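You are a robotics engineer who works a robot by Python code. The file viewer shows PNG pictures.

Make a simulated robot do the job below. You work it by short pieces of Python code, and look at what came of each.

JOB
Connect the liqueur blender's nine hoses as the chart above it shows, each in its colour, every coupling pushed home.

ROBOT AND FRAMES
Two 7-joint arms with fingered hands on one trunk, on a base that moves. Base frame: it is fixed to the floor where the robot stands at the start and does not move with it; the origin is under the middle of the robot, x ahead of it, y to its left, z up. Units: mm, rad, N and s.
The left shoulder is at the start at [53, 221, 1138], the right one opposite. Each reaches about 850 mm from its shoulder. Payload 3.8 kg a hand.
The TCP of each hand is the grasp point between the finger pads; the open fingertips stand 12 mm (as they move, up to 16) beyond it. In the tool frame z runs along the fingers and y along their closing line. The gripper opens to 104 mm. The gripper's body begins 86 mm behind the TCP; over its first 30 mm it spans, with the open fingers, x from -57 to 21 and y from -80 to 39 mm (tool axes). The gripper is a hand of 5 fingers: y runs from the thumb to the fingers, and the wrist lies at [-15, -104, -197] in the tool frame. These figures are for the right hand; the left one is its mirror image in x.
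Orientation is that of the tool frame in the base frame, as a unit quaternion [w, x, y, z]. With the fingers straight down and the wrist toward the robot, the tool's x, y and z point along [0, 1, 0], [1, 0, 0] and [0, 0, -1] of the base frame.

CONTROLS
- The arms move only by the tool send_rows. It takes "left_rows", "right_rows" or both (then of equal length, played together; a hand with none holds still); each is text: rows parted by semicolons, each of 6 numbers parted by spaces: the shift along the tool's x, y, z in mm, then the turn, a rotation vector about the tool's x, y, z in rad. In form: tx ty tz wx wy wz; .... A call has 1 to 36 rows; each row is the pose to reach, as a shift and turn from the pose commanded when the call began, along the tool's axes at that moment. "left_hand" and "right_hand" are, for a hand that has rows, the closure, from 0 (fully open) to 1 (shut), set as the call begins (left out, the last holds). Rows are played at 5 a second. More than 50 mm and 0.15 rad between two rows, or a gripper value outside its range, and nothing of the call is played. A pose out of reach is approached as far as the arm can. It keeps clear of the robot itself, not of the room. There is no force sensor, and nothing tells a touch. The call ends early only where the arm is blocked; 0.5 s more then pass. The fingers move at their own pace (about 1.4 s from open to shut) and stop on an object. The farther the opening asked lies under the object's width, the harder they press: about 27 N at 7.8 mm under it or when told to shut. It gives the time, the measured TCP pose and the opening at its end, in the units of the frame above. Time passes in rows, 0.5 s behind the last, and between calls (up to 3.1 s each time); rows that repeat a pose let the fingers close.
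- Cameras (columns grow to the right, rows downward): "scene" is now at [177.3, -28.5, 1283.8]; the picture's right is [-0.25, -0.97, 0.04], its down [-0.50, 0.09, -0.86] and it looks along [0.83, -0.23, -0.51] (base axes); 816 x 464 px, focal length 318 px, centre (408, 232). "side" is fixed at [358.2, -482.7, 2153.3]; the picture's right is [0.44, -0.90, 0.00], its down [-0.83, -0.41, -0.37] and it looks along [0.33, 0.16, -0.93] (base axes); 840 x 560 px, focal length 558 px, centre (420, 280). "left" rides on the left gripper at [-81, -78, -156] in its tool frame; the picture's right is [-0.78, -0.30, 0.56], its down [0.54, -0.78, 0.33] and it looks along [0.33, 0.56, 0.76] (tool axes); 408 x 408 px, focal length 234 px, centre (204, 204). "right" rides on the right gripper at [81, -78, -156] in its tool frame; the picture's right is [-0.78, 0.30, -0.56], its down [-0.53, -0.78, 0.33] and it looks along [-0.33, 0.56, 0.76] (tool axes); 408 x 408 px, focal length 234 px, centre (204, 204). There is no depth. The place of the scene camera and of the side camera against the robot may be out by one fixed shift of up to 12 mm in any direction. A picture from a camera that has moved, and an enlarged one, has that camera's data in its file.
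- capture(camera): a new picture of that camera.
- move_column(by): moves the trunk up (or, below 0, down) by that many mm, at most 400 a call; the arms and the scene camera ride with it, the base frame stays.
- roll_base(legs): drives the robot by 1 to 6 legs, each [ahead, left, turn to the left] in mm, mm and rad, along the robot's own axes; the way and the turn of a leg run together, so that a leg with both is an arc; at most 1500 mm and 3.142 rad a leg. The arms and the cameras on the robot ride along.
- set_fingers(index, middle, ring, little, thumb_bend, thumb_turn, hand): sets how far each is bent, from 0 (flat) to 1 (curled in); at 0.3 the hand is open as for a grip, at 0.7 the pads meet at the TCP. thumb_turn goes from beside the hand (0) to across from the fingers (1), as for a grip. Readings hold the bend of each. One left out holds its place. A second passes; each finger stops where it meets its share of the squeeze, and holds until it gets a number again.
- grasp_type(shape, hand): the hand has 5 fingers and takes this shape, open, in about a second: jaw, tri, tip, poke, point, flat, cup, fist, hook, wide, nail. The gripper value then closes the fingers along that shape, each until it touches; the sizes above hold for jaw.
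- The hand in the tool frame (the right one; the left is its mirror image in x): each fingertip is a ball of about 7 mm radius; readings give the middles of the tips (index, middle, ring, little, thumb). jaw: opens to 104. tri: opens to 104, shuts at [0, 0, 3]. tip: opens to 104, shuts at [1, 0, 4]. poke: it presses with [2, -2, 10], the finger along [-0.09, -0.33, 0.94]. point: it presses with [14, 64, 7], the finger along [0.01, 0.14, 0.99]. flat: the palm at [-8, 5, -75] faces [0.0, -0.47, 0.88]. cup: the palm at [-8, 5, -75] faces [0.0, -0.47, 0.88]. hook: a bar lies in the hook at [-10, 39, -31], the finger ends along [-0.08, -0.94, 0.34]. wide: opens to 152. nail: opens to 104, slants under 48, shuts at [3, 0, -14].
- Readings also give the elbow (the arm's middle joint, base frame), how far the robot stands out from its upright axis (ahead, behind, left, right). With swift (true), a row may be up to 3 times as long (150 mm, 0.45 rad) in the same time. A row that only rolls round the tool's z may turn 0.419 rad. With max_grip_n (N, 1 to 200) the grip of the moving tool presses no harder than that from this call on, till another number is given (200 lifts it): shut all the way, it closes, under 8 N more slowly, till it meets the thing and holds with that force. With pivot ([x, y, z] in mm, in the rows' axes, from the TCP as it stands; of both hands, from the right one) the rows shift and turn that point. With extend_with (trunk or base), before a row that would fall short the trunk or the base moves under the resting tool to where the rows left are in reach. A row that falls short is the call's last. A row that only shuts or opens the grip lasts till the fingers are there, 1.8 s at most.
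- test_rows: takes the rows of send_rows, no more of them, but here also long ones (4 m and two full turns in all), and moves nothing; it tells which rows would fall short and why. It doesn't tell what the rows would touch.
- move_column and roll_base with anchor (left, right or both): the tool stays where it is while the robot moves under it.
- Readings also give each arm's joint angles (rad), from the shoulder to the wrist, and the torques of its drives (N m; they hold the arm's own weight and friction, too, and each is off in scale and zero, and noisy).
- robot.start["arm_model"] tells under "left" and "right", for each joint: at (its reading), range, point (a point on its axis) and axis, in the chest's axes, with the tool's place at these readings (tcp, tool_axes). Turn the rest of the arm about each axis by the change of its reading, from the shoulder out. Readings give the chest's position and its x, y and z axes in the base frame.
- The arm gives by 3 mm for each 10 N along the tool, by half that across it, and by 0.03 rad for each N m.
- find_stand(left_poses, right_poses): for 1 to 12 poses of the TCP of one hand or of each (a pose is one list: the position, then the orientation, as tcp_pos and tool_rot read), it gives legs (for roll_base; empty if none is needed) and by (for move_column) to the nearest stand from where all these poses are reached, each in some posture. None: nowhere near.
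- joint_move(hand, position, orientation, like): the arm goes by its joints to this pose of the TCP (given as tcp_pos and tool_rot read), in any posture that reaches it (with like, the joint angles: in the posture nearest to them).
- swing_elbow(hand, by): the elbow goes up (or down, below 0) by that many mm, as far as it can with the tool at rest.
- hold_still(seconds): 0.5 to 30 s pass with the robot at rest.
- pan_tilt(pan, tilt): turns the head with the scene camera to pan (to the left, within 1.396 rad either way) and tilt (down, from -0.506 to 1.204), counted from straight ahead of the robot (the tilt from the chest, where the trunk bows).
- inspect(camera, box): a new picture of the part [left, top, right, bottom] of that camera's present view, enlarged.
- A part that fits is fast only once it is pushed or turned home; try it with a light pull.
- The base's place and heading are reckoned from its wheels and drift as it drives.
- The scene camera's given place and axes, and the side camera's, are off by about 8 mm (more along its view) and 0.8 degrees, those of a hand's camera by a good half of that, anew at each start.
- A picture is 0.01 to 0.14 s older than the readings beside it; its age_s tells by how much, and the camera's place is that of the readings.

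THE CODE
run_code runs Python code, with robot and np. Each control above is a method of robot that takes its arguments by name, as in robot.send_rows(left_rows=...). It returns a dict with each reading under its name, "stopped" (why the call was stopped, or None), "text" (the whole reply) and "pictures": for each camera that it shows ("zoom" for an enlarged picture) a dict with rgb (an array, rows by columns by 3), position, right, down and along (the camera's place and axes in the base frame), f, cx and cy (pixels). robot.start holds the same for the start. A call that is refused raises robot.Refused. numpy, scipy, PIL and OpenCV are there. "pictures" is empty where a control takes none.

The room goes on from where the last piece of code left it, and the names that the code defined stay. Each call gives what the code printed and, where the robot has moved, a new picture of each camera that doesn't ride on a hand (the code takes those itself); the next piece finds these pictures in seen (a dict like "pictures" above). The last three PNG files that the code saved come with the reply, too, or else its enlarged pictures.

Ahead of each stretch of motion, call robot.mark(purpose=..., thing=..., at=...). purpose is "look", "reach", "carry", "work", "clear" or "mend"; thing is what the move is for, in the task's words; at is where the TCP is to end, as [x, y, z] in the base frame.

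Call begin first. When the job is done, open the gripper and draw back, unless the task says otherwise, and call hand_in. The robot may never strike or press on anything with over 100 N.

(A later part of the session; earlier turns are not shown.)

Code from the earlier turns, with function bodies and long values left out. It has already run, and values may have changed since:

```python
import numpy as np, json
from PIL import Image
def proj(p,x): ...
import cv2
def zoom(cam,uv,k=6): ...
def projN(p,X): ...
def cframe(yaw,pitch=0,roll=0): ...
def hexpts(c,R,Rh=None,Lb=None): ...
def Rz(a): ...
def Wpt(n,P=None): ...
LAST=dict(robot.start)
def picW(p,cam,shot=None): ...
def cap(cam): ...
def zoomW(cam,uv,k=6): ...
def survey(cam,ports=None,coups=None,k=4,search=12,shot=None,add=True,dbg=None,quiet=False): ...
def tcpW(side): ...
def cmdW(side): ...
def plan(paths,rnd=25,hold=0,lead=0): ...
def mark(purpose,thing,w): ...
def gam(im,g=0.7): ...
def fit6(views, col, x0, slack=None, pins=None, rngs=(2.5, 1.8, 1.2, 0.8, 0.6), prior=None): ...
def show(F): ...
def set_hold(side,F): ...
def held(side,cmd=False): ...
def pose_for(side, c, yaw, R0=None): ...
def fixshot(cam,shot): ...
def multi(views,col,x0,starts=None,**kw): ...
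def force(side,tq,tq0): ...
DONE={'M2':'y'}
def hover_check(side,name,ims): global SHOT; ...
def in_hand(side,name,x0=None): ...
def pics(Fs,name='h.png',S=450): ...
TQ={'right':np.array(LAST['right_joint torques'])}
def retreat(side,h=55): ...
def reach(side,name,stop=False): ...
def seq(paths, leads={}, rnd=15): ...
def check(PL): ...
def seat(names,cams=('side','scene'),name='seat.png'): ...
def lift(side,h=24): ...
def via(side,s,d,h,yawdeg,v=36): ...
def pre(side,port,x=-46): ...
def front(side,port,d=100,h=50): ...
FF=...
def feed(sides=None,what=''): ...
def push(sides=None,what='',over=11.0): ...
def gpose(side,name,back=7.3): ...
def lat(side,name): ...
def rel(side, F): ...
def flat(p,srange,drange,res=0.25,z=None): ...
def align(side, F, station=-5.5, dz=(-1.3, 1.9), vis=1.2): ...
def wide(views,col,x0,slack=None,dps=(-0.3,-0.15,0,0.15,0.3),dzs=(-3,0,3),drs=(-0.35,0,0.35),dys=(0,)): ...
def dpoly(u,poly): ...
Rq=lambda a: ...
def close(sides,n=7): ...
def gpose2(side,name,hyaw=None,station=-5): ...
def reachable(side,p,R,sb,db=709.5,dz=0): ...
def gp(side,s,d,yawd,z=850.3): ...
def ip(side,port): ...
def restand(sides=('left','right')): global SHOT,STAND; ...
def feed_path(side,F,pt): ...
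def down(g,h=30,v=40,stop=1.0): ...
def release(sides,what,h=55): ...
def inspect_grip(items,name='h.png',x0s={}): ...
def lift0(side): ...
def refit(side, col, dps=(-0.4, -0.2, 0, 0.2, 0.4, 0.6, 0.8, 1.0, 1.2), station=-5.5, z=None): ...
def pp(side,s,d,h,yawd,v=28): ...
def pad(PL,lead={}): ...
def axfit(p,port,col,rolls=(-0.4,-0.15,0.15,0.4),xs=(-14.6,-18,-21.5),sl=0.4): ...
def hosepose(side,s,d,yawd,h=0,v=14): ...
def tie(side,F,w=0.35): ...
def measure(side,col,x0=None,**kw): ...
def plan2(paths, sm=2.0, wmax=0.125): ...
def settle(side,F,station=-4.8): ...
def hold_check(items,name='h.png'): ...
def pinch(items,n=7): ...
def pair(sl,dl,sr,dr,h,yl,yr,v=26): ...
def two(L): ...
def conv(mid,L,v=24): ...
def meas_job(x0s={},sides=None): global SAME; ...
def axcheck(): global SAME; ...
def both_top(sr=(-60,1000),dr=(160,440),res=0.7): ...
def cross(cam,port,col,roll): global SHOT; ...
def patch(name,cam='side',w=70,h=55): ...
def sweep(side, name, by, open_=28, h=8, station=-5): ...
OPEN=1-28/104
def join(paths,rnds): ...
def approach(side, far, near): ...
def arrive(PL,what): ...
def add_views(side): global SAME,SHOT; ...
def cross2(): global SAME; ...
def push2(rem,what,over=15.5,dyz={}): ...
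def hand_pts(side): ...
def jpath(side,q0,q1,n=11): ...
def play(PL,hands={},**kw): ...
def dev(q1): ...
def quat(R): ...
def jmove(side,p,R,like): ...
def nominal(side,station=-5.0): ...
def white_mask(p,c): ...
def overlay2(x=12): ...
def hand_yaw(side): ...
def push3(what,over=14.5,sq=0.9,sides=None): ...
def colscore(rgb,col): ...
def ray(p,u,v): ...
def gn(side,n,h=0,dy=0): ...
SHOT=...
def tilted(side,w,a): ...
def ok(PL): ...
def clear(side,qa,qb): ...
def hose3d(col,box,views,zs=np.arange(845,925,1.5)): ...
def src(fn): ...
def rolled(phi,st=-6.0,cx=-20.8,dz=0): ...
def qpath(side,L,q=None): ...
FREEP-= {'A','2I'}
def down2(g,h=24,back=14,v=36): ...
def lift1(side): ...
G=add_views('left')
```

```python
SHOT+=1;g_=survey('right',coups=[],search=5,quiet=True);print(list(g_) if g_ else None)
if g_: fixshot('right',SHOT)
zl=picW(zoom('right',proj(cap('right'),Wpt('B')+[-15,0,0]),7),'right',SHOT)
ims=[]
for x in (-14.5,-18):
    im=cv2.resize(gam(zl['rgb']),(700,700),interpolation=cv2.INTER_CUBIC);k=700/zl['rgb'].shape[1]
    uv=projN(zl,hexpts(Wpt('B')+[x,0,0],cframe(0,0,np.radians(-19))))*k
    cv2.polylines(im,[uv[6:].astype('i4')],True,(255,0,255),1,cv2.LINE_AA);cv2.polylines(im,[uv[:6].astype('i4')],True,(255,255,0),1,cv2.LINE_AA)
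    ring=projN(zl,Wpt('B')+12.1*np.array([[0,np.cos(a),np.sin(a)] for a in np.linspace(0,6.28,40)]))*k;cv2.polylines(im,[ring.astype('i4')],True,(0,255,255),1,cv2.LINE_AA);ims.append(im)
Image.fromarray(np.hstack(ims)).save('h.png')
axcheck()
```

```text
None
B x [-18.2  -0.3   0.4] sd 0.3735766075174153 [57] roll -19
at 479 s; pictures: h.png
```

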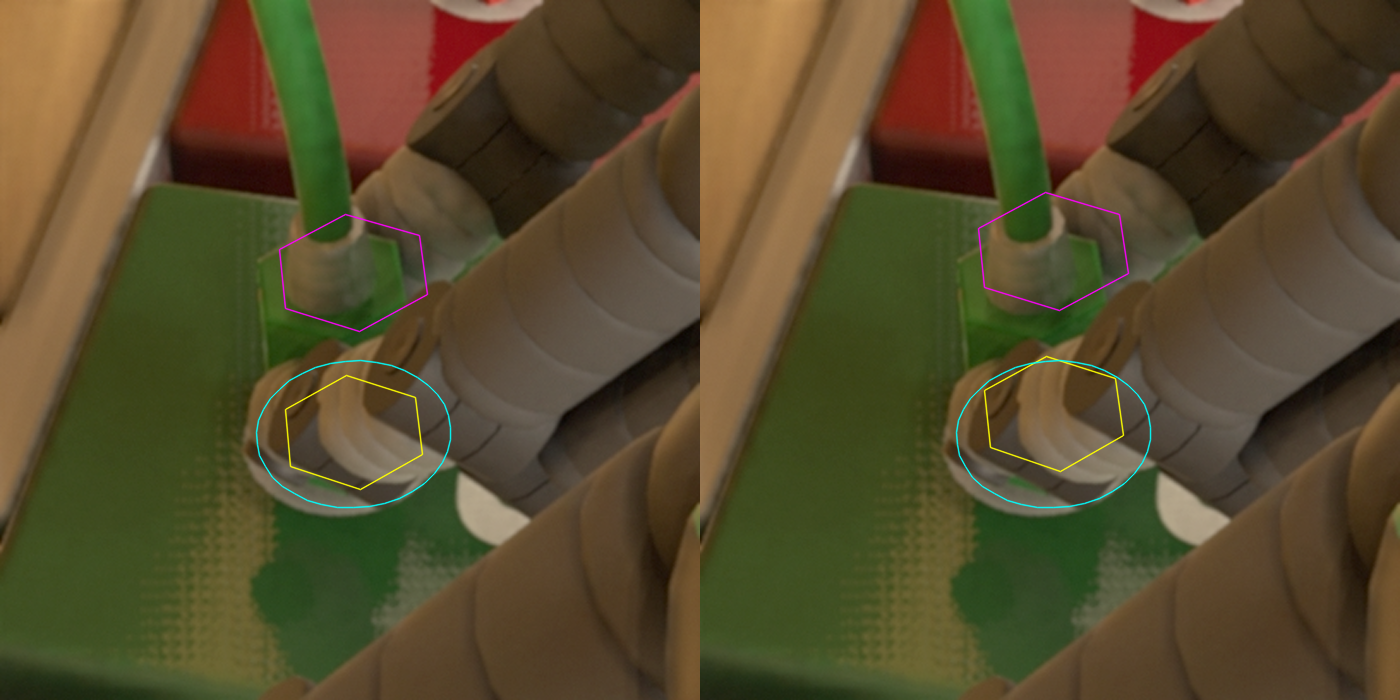

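```python
F=refit('right','g',dps=(0,0.15,0.3,0.5),station=-7)
DONE['B']='g';FREEP-={'B'}
pl,Rl=cmdW('left')
wl=[(pl+[-10,0,22],Rl,12),(pl+[-50,35,45],Rz(0.1)@Rl,30),(np.array([-100,10,935.]),Rz(0.1)@Rl,35)]
PLl=plan({'left':wl},12,0,2)
PLr=plan2({'right':[via('right',208,78,55,-3,20),via('right',168,62,49,-1,20),pre('right','1I')]})
PL=pad({**PLl,**PLr},lead={'right':6})
print([(np.round(a[0]).tolist(),np.round(b[0]).tolist()) for a,b in zip(PL['left'],PL['right'])])
for s in PL: print(s,np.round(qpath(s,PL[s])[0][-1],2).tolist())
check(PL)
```

```text
c [ -82.8 -257.4  901.8] ypr [  5.4  14.9 -40. ] sd [2.2 0.7 0.4] [0.4 0.4 0.6] shift [] good [62]
right index [-8.5 13.8  2.7] thumb [-15.1 -14.1   6.1] roll vs line 27
[([-18.0, -89.0, 891.0], [-98.0, -259.0, 905.0]), ([-18.0, -89.0, 891.0], [-98.0, -259.0, 905.0]), ([-23.0, -89.0, 900.0], [-98.0, -259.0, 905.0]), ([-28.0, -88.0, 910.0], [-98.0, -259.0, 905.0]), ([-39.0, -80.0, 919.0], [-98.0, -259.0, 905.0]), ([-59.0, -63.0, 930.0], [-98.0, -259.0, 905.0]), ([-76.0, -39.0, 936.0], [-96.0, -240.0, 906.0]), ([-88.0, -13.0, 935.0], [-94.0, -220.0, 906.0]), ([-96.0, 3.0, 935.0], [-89.0, -202.0, 906.0]), ([-100.0, 10.0, 935.0], [-83.0, -184.0, 904.0]), ([-100.0, 10.0, 935.0], [-73.0, -170.0, 899.0]), ([-100.0, 10.0, 935.0], [-64.0, -163.0, 895.0]), ([-100.0, 10.0, 935.0], [-60.0, -162.0, 893.0])]
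left [2.12, 0.98, -2.55, 1.62, 0.08, 0.21, 0.52]
right [1.6, 0.08, -1.98, 1.15, 0.66, -0.46, 0.15]
13 rows: every row is in reach
at 483 s; pictures: scene, side, 1742_zoom.png
```

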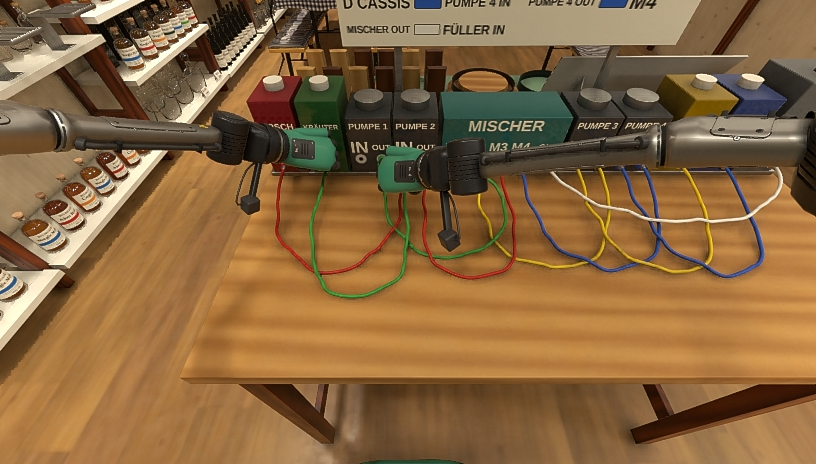

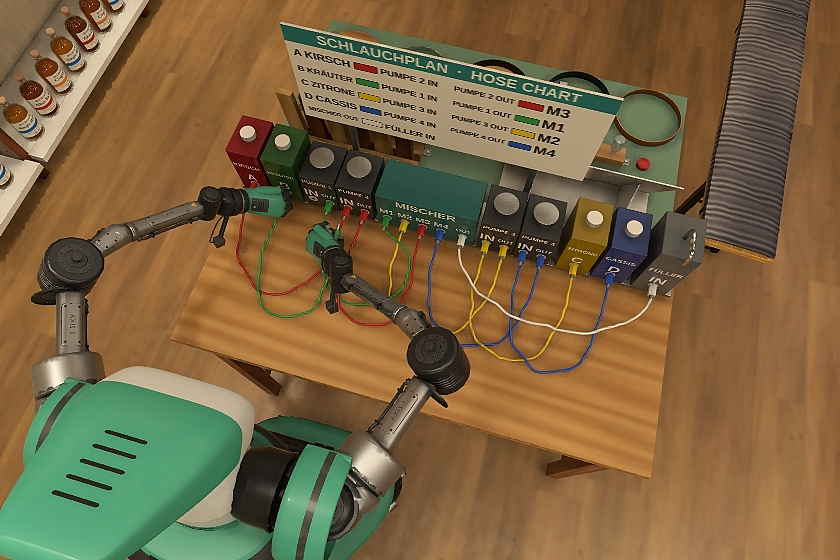

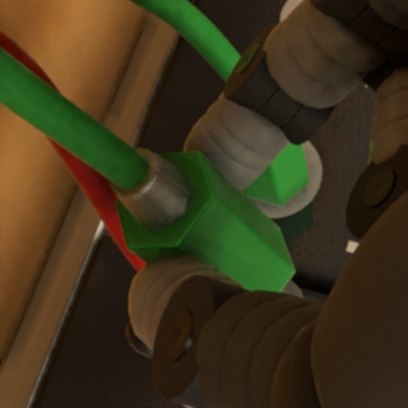

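```python
z=zoomW('right',(204,246),5);t,R=tcpW('right');T=[t+R@np.array(LAST['right_fingertips'][i]) for i in(0,4)];m=(T[0]+T[1])/2;yaw=hand_yaw('right');out=[]
for dp in (0.25,0.4,0.55):
    for st in (-6,-9):
        for dr in (0.15,0.35,0.55):
            for dz in (0.8,-1.5):
                try: out.append(fit6([z],'g',np.r_[m+[0,0,dz]-st*cframe(yaw,dp)[:,0],yaw,dp,dr],rngs=(2.5,1.6,0.9)))
                except Exception: pass
out.sort(key=lambda F:-sum(F['good']))
for F in out[:4]: show(F);rel('right',F)
F=out[0];F['z']=z
sd=zoomW('side',proj(cap('side'),F['c']+[10,0,5]),10);zo=zoomW('left',proj(cap('left'),F['c']),6)
G=multi([z,sd,zo],'g',F['x'],starts=[(0,0,0),(-0.05,0,0),(0.05,0,0)],slack=[1,0.3,1],rngs=(2.5,1.4,0.8));show(G);rel('right',G)
Image.fromarray(np.hstack([cv2.resize(i,(450,450)) for i in [F['ims'][0]]+list(G['ims'])])).save('h.png')
```

```text
c [ -87.2 -258.1  901.1] ypr [ 0.  24.4 21.5] sd [0.8 0.3 0.2] [0.4 0.4 0.5] shift [] good [98]
right index [-4.7 13.6  3.4] thumb [ -8.2 -14.8   6.8] roll vs line 28
c [ -87.3 -258.1  901.2] ypr [ 0.  24.3 21.4] sd [0.8 0.3 0.2] [0.4 0.4 0.5] shift [] good [97]
right index [-4.7 13.6  3.3] thumb [ -8.2 -14.8   6.7] roll vs line 28
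c [ -87.2 -258.1  901.1] ypr [ 0.1 24.3 21.4] sd [0.8 0.3 0.2] [0.4 0.4 0.5] shift [] good [97]
right index [-4.8 13.6  3.4] thumb [ -8.3 -14.8   6.8] roll vs line 28
c [ -87.1 -258.1  901.1] ypr [ 0.  24.4 21.4] sd [0.8 0.3 0.2] [0.4 0.4 0.5] shift [] good [96]
right index [-4.8 13.6  3.4] thumb [ -8.3 -14.9   6.8] roll vs line 28
c [ -88.3 -258.4  901.4] ypr [-0.1 24.2 21.7] sd [0.3 0.1 0.1] [0.2 0.3 0.3] shift [-1.6  0.1 -1.3  0.5] good [87, 110, 21]
right index [-3.9 13.9  2.7] thumb [ -7.4 -14.6   6.1] roll vs line 28
at 483 s; pictures: h.png
```

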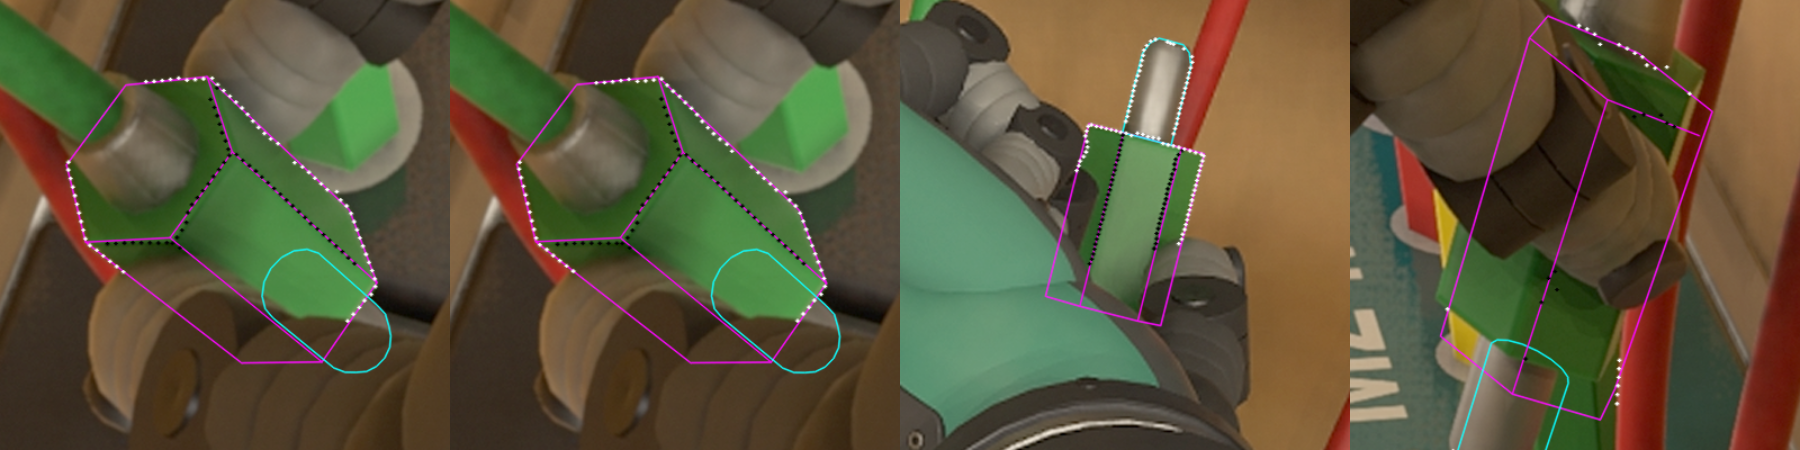

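```python
G['z']=z;FF['right']=G;set_hold('right',G);JOB={'right':('1I','g')}
pp_=(*pose_for('right',Wpt('1I')+[-42,0,-7],0),16)
PLr=plan2({'right':[via('right',208,78,53,-2,20),via('right',168,62,45,-1,18),pp_]})
PL=pad({**PLl,**PLr},lead={'right':6})
if check(PL):
    mark('carry','green hose to PUMPE 1 IN (left hand lets go of B)',PL['right'][-1][0]);play(PL,{'left':OPEN})
    print(LAST['right_fingertips'][0],LAST['right_fingertips'][4])
    meas_job({'right':held('right')});overlay2()
```

```text
14 rows: every row is in reach
rows 14 clock 486.6
left W [-102.     8.5  934.8] err [-2.  -1.5 -0.2] mrad [ 1.4  0.8 -3. ] w 29.5 q [2.14, 0.98, -2.56, 1.63, 0.13, 0.2, 0.47] elb [-510.  185. 1257.]
right W [ -52.5 -162.   888.7] err [-1.6  0.2  1.1] mrad [ 1.7  0.9 -1.2] w 14.2 q [1.63, 0.06, -2.07, 1.09, 0.79, -0.3, 0.05] elb [-378. -482. 1176.]
[1.1, 13.4, 4.0] [-0.3, -13.7, 3.6]
right 0 c [ -40.1 -161.   884.9] ypr [ 2.8 16.9 21.4] sd [0.8 0.3 0.2] [0.3 0.3 0.5] shift [] good [87]
   tied by [-2.6 -0.8  0.7] right index [-5.8 13.1  0.8] thumb [ -8.  -13.8   4. ] roll vs line 28
   with side c [ -43.3 -162.   885.6] ypr [ 2.4 16.2 21.6] sd [0.4 0.1 0.1] [0.2 0.3 0.4] shift [-0.8  0. ] good [75, 122]
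   1I centre-port [-43.3  -0.2  -5.1] nose [-18.4   0.8   2.1] on axis [-50.7  -2.6  -3.2]
at 493 s; pictures: scene, side, side_right.png, h.png, h2.png
```

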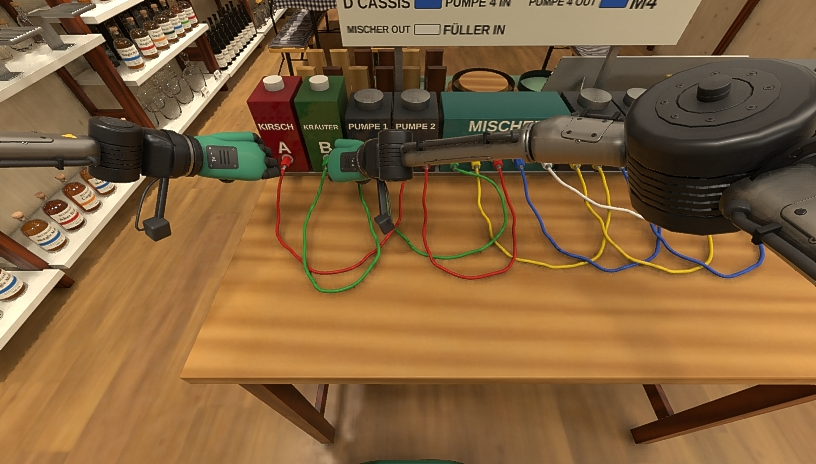

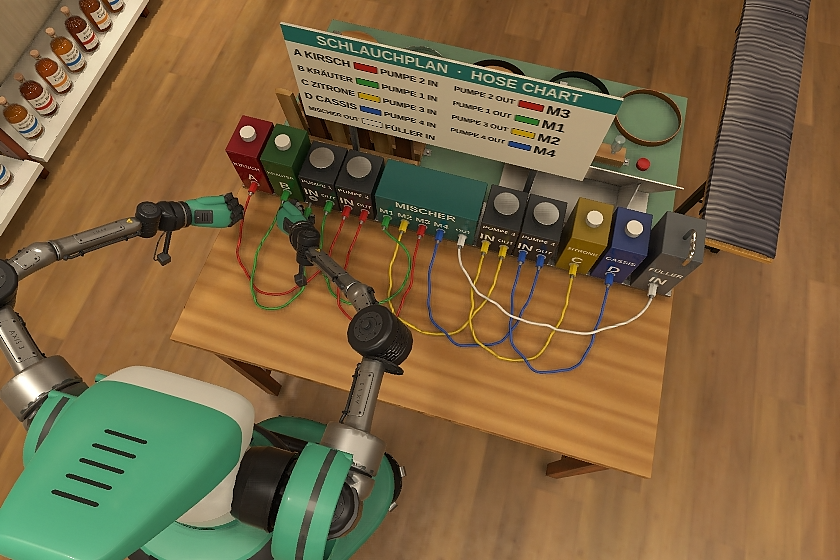

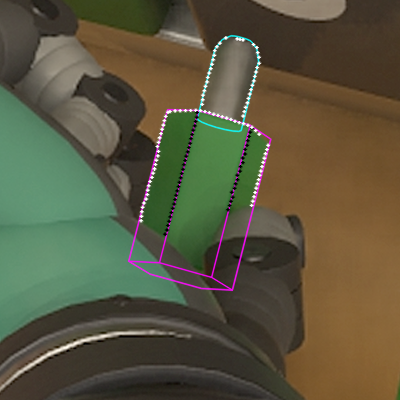

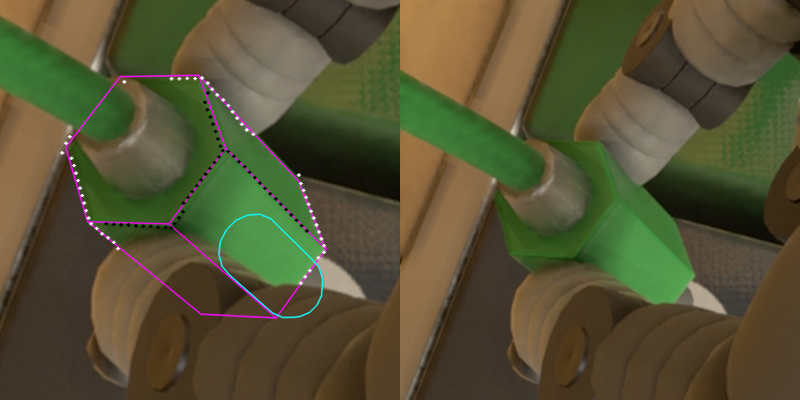

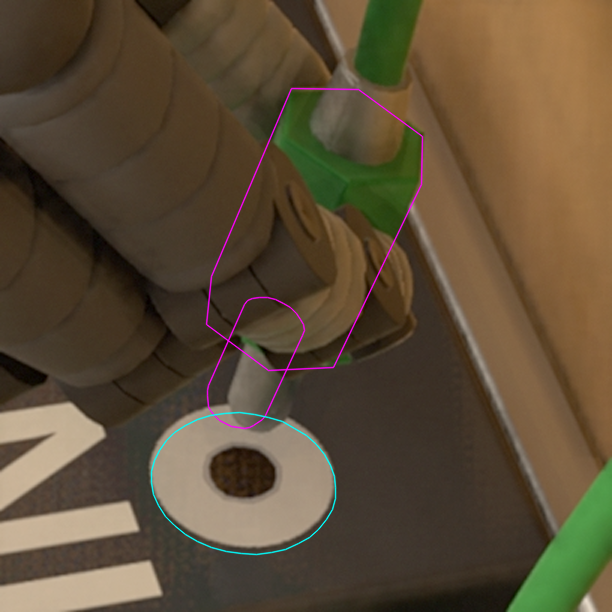

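```python
meas_job({'right':FF['right']['x']})
G=add_views('right')
if G is not None: Image.fromarray(np.hstack([cv2.resize(i,(500,500)) for i in G['ims']])).save('h.png');rel('right',G)
print(LAST['right_fingertips'][0],LAST['right_fingertips'][4])
```

```text
right 0 c [ -40.4 -161.1  884.1] ypr [ 3.5 12.8 21.6] sd [0.8 0.3 0.2] [0.3 0.3 0.5] shift [] good [88]
   tied by [-2.4 -0.8  0.6] right index [-5.4 13.3  1.1] thumb [ -8.1 -13.6   4.2] roll vs line 28
   with side c [ -43.5 -162.1  884.9] ypr [ 3.5 11.4 22.2] sd [0.3 0.1 0.1] [0.2 0.3 0.3] shift [-1.1  0.1] good [78, 125]
   1I centre-port [-43.5  -0.3  -5.8] nose [-18.    1.2  -0.7] on axis [-51.8  -3.   -3.6]
right ['1I'] c [ -43.2 -160.9  884.4] ypr [ 3.3 11.8 22.1] sd [0.3 0.3 0.1] [0.1 0.1 0.3] shift [ 0.1  1.2 -0.2  0.5] good [60, 75, 128]
   1I centre-port [-43.2   0.8  -6.3] nose [-17.7   2.3  -1. ]
right index [-5.2 12.2  1.3] thumb [ -7.8 -14.6   4.4] roll vs line 29
[1.1, 13.4, 4.0] [-0.3, -13.7, 3.6]
at 504 s; pictures: side_right.png, h.png
```

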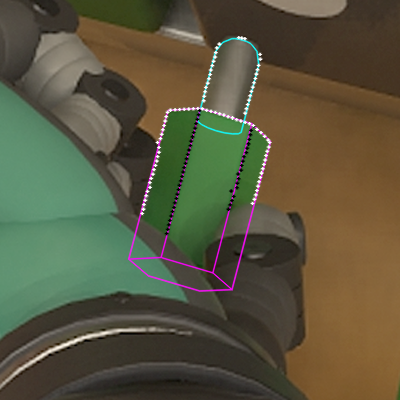

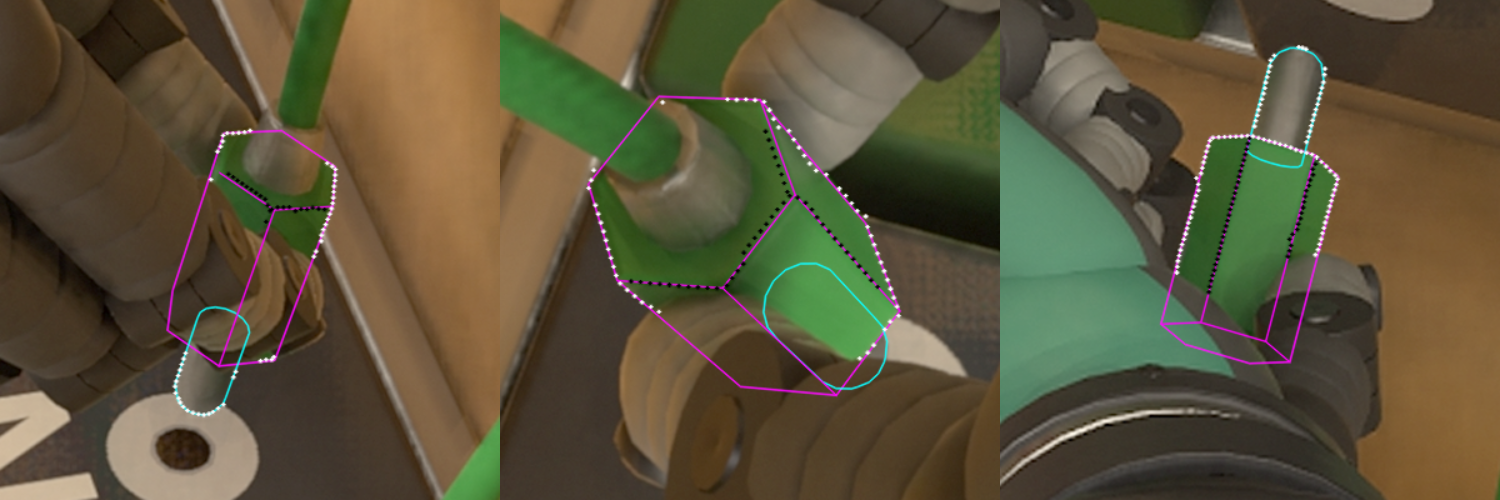

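```python
x=FF['right']['x'].copy();z=zoomW('right',(204,246),5);sd=zoomW('side',proj(cap('side'),FF['right']['c']+[26,0,4]),10)
G=multi([z,sd],'g',x,starts=[(0,0,0),(-0.05,0,0),(0.05,0,0)],slack=[1,0.3],rngs=(2.0,1.2,0.7));show(G);G['z']=z
pt=Wpt('1I');print('nose',G['c']+26*G['R'][:,0]-pt)
if sum(G['good'])>170 and np.linalg.norm(G['c']-FF['right']['c'])<3:
    G['c']=G['c']+[0,0.4,-0.3];FF['right']=G;set_hold('right',G);feed(what='green coupling into PUMPE 1 IN');overlay2(x=14)
```

```text
c [ -43.3 -162.1  884.2] ypr [ 3.2 11.8 22.1] sd [0.4 0.1 0.1] [0.2 0.3 0.4] shift [-1.2  0. ] good [78, 131]
nose [-17.9   1.1  -1.2]
rows 7 clock 509.8
right W [ -32.1 -160.9  893.5] err [-1.5  1.  -0.9] mrad [4.2 4.6 1.2] w 13.3 q [1.62, 0.0, -2.07, 0.97, 0.93, -0.3, -0.05] elb [-383. -463. 1172.]
right [1.1, 13.4, 4.0] [1.2, -12.6, 2.8]
right 0 c [ -26.4 -161.8  888.4] ypr [-3.7  5.7 27.5] sd [0.7 0.2 0.2] [0.3 0.3 0.7] shift [] good [71]
   tied by [-0.3 -0.1  0.1] right index [-2.1 13.7  1.2] thumb [ -4.8 -12.1   3.2] roll vs line -28
   1I centre-port [-26.7  -0.1  -2.2] nose [-0.9 -1.8  0.4] on axis [-30.7  -1.2  -1.1]
at 510 s; pictures: scene, side, h.png, h2.png
```

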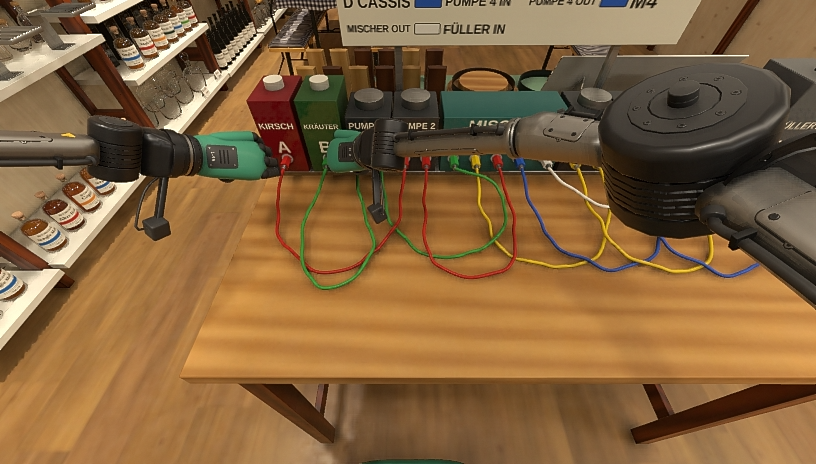

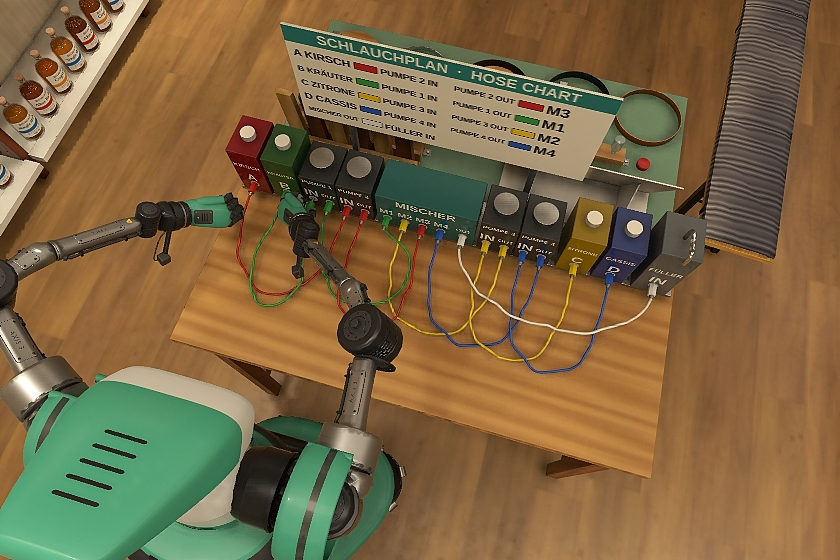

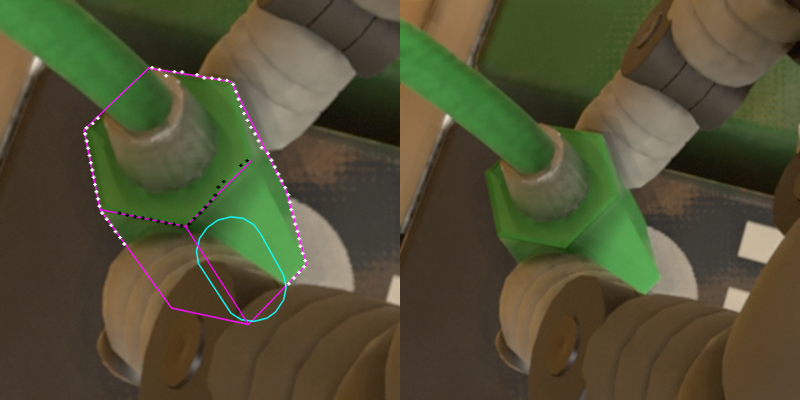

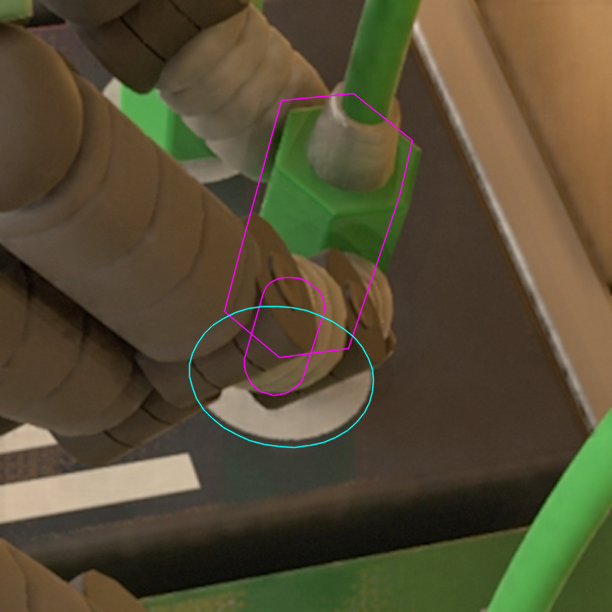

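```python
z=zoomW('right',(204,246),5);sd=zoomW('side',proj(cap('side'),Wpt('1I')+[-12,0,0]),10);zo=zoomW('left',proj(cap('left'),Wpt('1I')+[-20,0,0]),6)
G=multi([z,sd,zo],'g',FF['right']['x'],starts=[(0,0,0),(-0.05,0,0),(0.05,0,0)],slack=[1,0.3,1],pins=[False,False,False],rngs=(2.5,1.4,0.8));show(G);rel('right',G);G['z']=z
print('centre',G['c']-pt,'nose',G['c']+26*G['R'][:,0]-pt)
Image.fromarray(np.hstack([cv2.resize(i,(450,450)) for i in G['ims']]+[gam(cv2.resize(sd['rgb'][:,140:700],(450,450)))])).save('h.png')
```

```text
c [ -26.2 -161.7  888.3] ypr [-3.6  6.1 26.5] sd [0.3 0.1 0.1] [0.3 0.3 0.4] shift [-1.5 -0.2  0.9  0.4] good [72, 90, 47]
right index [-2.6 13.5  1.4] thumb [ -5.3 -12.3   3.5] roll vs line -29
centre [-26.2   0.1  -2.4] nose [-0.4 -1.5  0.4]
at 510 s; pictures: h.png
```

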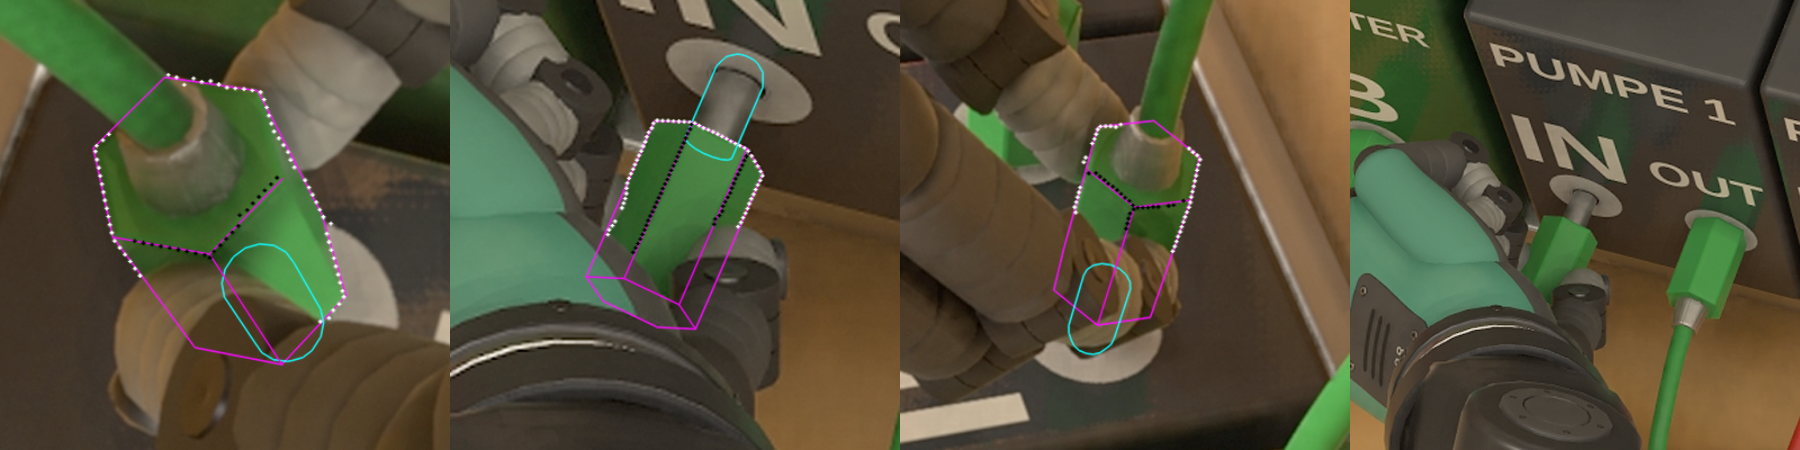

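```python
G['c']=G['c']+[0,0.6,2.6];FF['right']=G;print(hand_yaw('right'))
push3('green coupling home in PUMPE 1 IN');DONE['1I']='g';seat(['1I'],cams=('side',))
```

```text
-0.13975808888009708
9 rows: every row is in reach
rows 9 clock 512.0
right W [ -18.4 -157.3  895.4] err [-13.1   5.4   1.2] mrad [-2.7  9.6 10.2] w 13.7 q [1.52, -0.03, -1.93, 0.76, 1.69, -0.27, -1.04] elb [-389. -454. 1147.]
right force [33.4 10.3 -8.2] [0.1, 11.6, 3.7] [12.6, -8.9, 0.5]
rows 2 clock 512.8
right W [ -20.9 -159.2  894.3] err [-1.4  3.5  0.1] mrad [ 3.1 -3.6  4.7] w 13.2 q [1.56, 0.01, -1.99, 0.86, 1.5, -0.23, -0.79] elb [-383. -466. 1159.]
right 0 c [ -23.5 -159.2  888. ] ypr [-13.4   6.8  37.6] sd [1.  0.6 0.4] [0.9 0.4 0.6] shift [] good [72]
   tied by [-0.4 -0.2  0.1] right index [ 1.8 12.2  2.6] thumb [ -1.  -11.2  -1.2] roll vs line 28
   1I centre-port [-23.9   2.4  -2.5] nose [ 1.2 -3.6  0.6] on axis [-30.3  -0.4  -0.6]
{('1I', 'side'): (-11.4, 21)}
at 513 s; pictures: scene, side, h.png, seat.png
```

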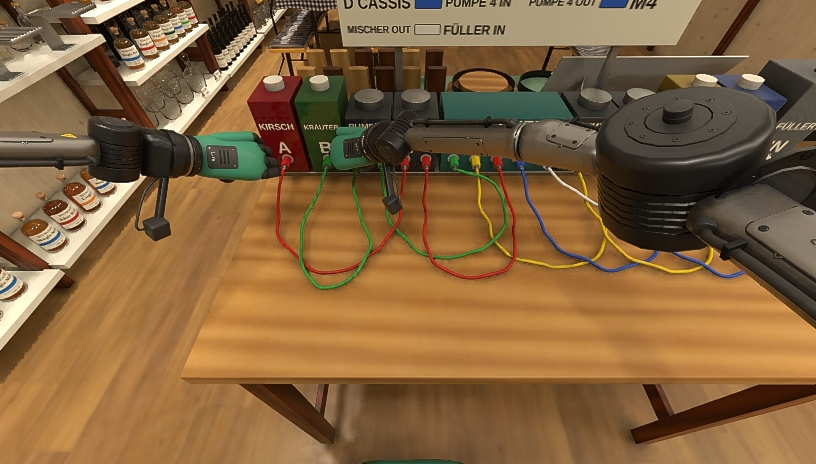

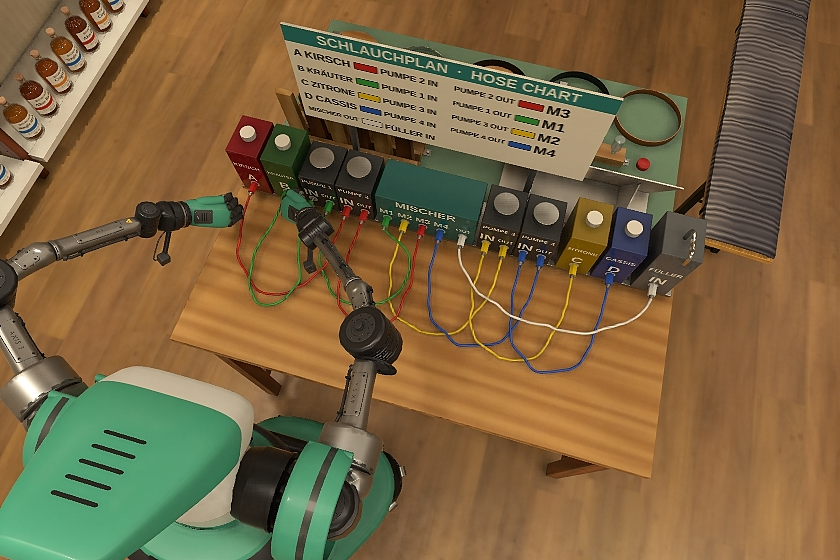

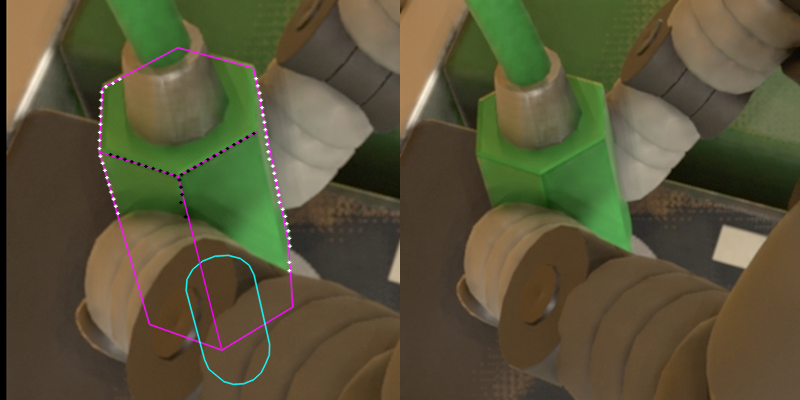

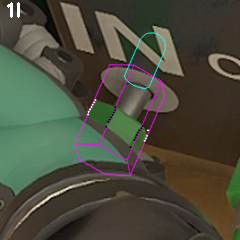

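```python
del DONE['1I']
print(LAST['right_fingertips'],LAST['right_bend'],hand_yaw('right'))
def three(x0):
    z=zoomW('right',(204,246),5);sd=zoomW('side',proj(cap('side'),Wpt('1I')+[-12,0,0]),10);zo=zoomW('left',proj(cap('left'),Wpt('1I')+[-20,0,0]),6)
    G=multi([z,sd,zo],'g',x0,starts=[(0,0,0),(-0.05,0,0),(0.05,0,0)],slack=[1,0.3,1],pins=[False,False,False],rngs=(3,2,1.2,0.8));show(G);rel('right',G);G['z']=z
    print('centre',G['c']-pt,'nose',G['c']+26*G['R'][:,0]-pt)
    t,R=tcpW('right');print('tips',[t+R@np.array(LAST['right_fingertips'][i])-pt for i in(0,4)])
    Image.fromarray(np.hstack([cv2.resize(i,(450,450)) for i in G['ims']]+[gam(cv2.resize(sd['rgb'][:,140:700],(450,450)))])).save('h.png');return G
G=three(FF['right']['x'])
```

```text
[[1.4, 11.5, 2.8], [-9.2, -2.4, -59.7], [-25.1, -4.3, -65.8], [-37.4, -5.5, -70.4], [10.1, -10.6, 0.6]] [0.67, 1.0, 1.0, 1.0, 0.65, 0.97] -0.013975808888009714
c [ -23.3 -158.1  887.5] ypr [-10.    5.8  37.3] sd [0.3 0.2 0.1] [0.4 0.2 0.4] shift [-1.5  0.1 -0.2  0.9] good [65, 48, 64]
right index [ 2.2 10.7  3.2] thumb [ -1.9 -12.5  -0.5] roll vs line 28
centre [-23.3   3.7  -3.2] nose [ 2.2 -0.8 -0.6]
tips [array([-19.6,  13.9,   0.2]), array([-27.3,  -8.3,  -3.9])]
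at 513 s; pictures: h.png
```

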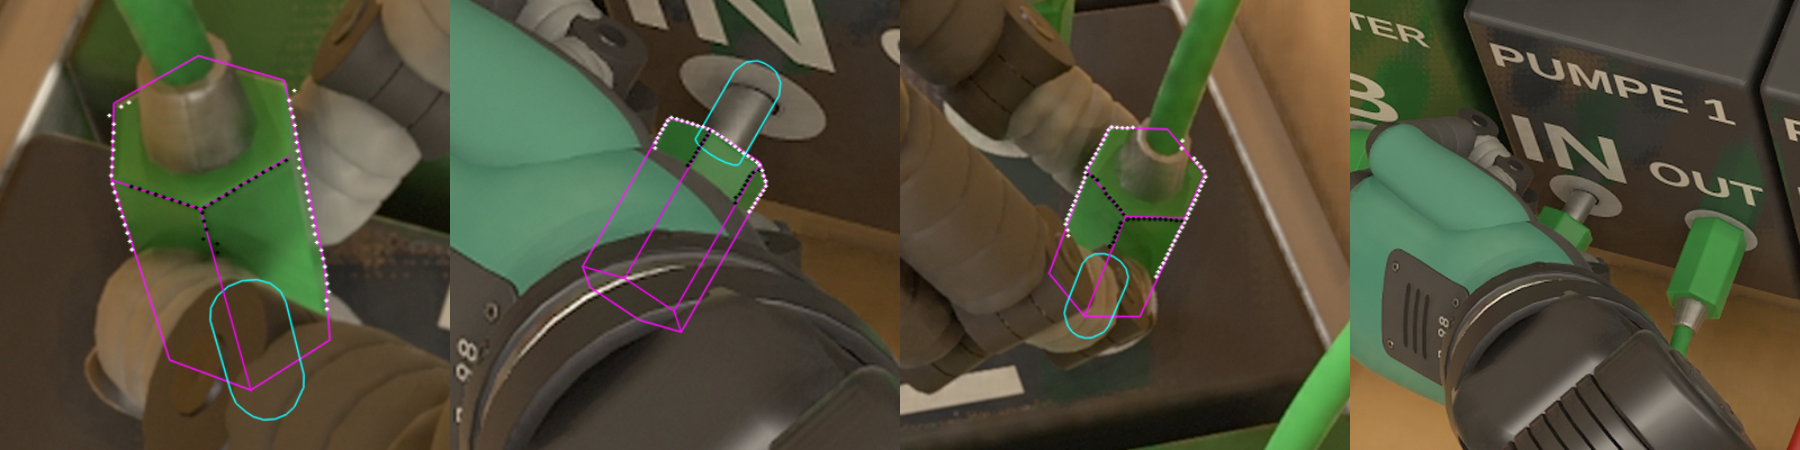

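```python
FF['right']=G;set_hold('right',G);pc,Rc_=cmdW('right');nose=G['c']+26*G['R'][:,0]
def about(a,dx,dz): Q=Rz(a);return nose+Q@(pc-nose)+[dx,0,dz],Q@Rc_
PL={'right':[about(np.radians(a),dx,dz) for a,dx,dz in [(2.5,0,0.8),(5,0.3,1.8),(7.5,0.8,2.6),(8.5,2.5,2.8),(8.5,4.5,2.8),(8.5,6,2.8)]]}
Q_,e=qpath('right',PL['right']+[about(np.radians(8.5),dx,2.8) for dx in (12,18,24)]);print(np.round(Q_,2).tolist());print(PL['right'][-1][0]);check(PL)
check({'right':PL['right']+[about(np.radians(8.5),dx,2.8) for dx in (12,18,24)]})
```

```text
[[1.52, 0.03, -1.91, 0.84, 1.65, -0.26, -1.05], [1.48, 0.05, -1.81, 0.83, 1.74, -0.3, -1.26], [1.45, 0.06, -1.72, 0.8, 1.81, -0.35, -1.44], [1.43, 0.05, -1.68, 0.77, 1.84, -0.38, -1.52], [1.42, 0.04, -1.66, 0.76, 1.85, -0.39, -1.55], [1.42, 0.04, -1.65, 0.74, 1.86, -0.39, -1.56], [1.4, 0.01, -1.61, 0.67, 1.89, -0.42, -1.64], [1.39, -0.03, -1.57, 0.59, 1.92, -0.45, -1.72], [1.38, -0.08, -1.52, 0.49, 1.95, -0.48, -1.81]]
[ -13.2 -165.9  897. ]
6 rows: every row is in reach
9 rows: every row is in reach
at 513 s; pictures: scene, side
```

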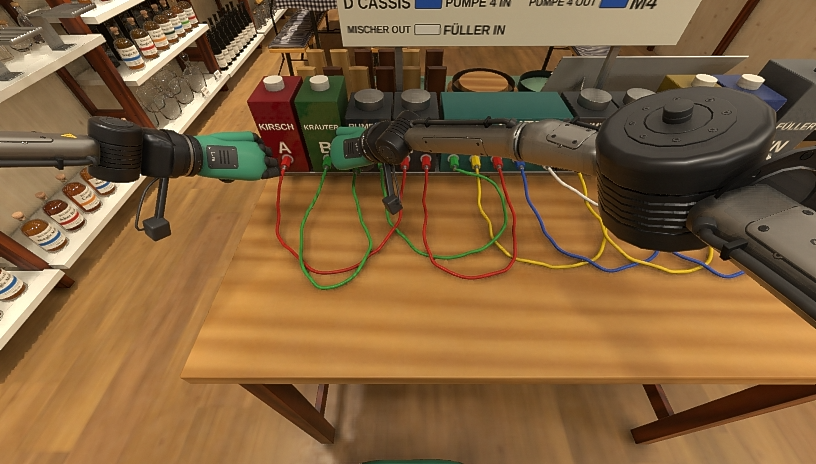

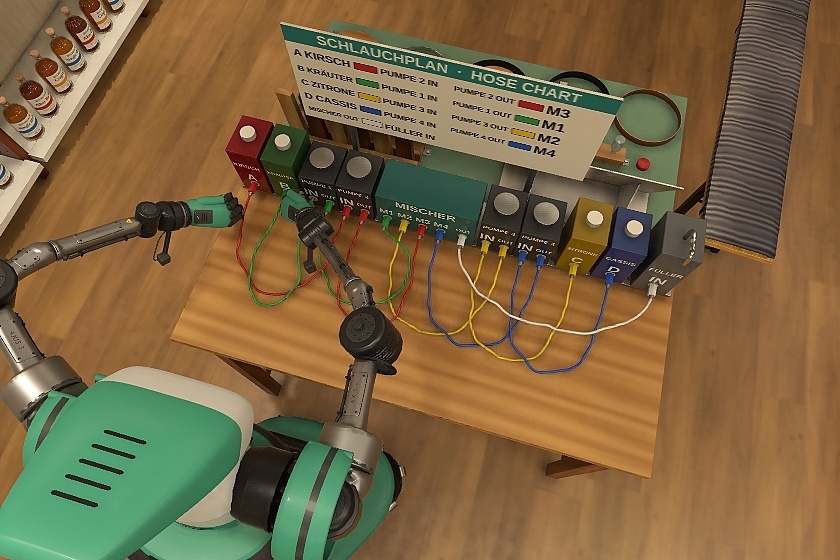

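```python
mark('mend','green coupling at PUMPE 1 IN',PL['right'][-1][0]);play(PL)
print('force',force('right',LAST['right_joint torques'],TQ['right']),LAST['right_fingertips'][0],LAST['right_fingertips'][4])
x=held('right');x[4]=0.02;G=three(x)
```

```text
rows 6 clock 514.3
right W [ -17.3 -163.3  898.2] err [-4.2  2.6  1.2] mrad [5.8 1.5 4.8] w 12.9 q [1.42, 0.04, -1.65, 0.76, 1.84, -0.39, -1.55] elb [-391. -478. 1126.]
force [ 7.8  4.4 -0.7] [1.4, 11.5, 2.8] [10.1, -10.6, 0.6]
c [ -19.8 -162.8  890.6] ypr [-3.1  1.  38.1] sd [0.6 0.4 0.2] [0.4 0.2 0.4] shift [ 0.   0.  -0.  -0.2] good [60, 0, 91]
right index [ 1.5 11.1  4.2] thumb [ -1.6 -12.2   0.2] roll vs line 28
centre [-19.8  -1.1  -0.1] nose [ 6.1 -2.5  0.3]
tips [array([-17.8,   9.9,   4.1]), array([-22.2, -13.2,   0. ])]
at 514 s; pictures: scene, side, h.png
```

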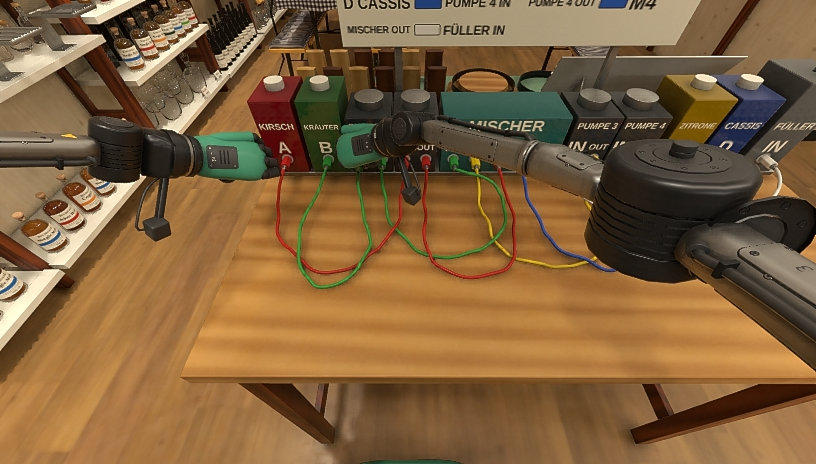

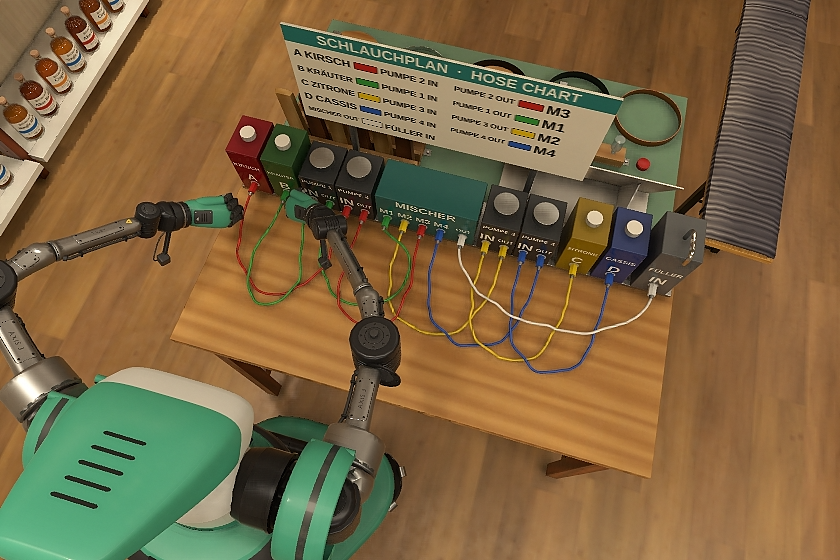

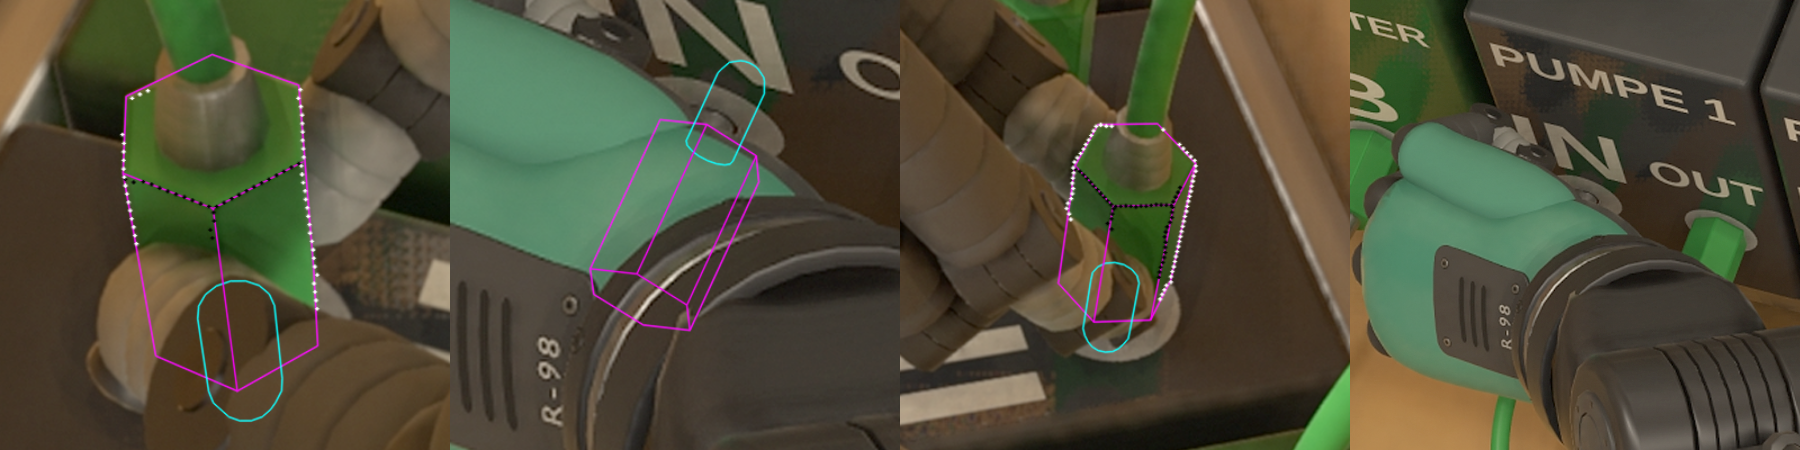

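```python
FF['right']=G;set_hold('right',G);pc,Rc_=cmdW('right')
PL={'right':[(pc+[x,-0.4*x/16,-1.0*x/16],Rc_) for x in (4,8,12,16)]}
if check(PL):
    mark('work','green coupling home in PUMPE 1 IN',PL['right'][-1][0]);play(PL)
    print('force',force('right',LAST['right_joint torques'],TQ['right']),LAST['right_fingertips'][0],LAST['right_fingertips'][4])
    x=held('right');x[:3]=pt+[-15.5,-1,0];x[4]=0.0;G=three(x)
```

```text
4 rows: every row is in reach
rows 4 clock 515.5
right W [ -10.3 -161.8  898.4] err [-13.2   4.5   2.4] mrad [ 1.  11.7 15.7] w 13.9 q [1.38, -0.04, -1.54, 0.59, 1.9, -0.48, -1.72] elb [-395. -449. 1118.]
force [34.3 13.5 -7.4] [1.0, 11.0, 3.2] [15.0, -9.0, -0.1]
c [ -14.8 -164.9  890.4] ypr [-4.1  1.1 48.1] sd [0.7 0.5 0.3] [0.5 0.4 0.5] shift [-0.  -0.   3.4 -0.7] good [27, 0, 79]
right index [ 3.6 14.4  4.5] thumb [-3.7 -8.1 -2.5] roll vs line -29
centre [-14.8  -3.1  -0.3] nose [11.1 -5.   0.2]
tips [array([-10.3,  11. ,   4.3]), array([-19.1, -10.9,  -2.8])]
at 516 s; pictures: scene, side, h.png
```

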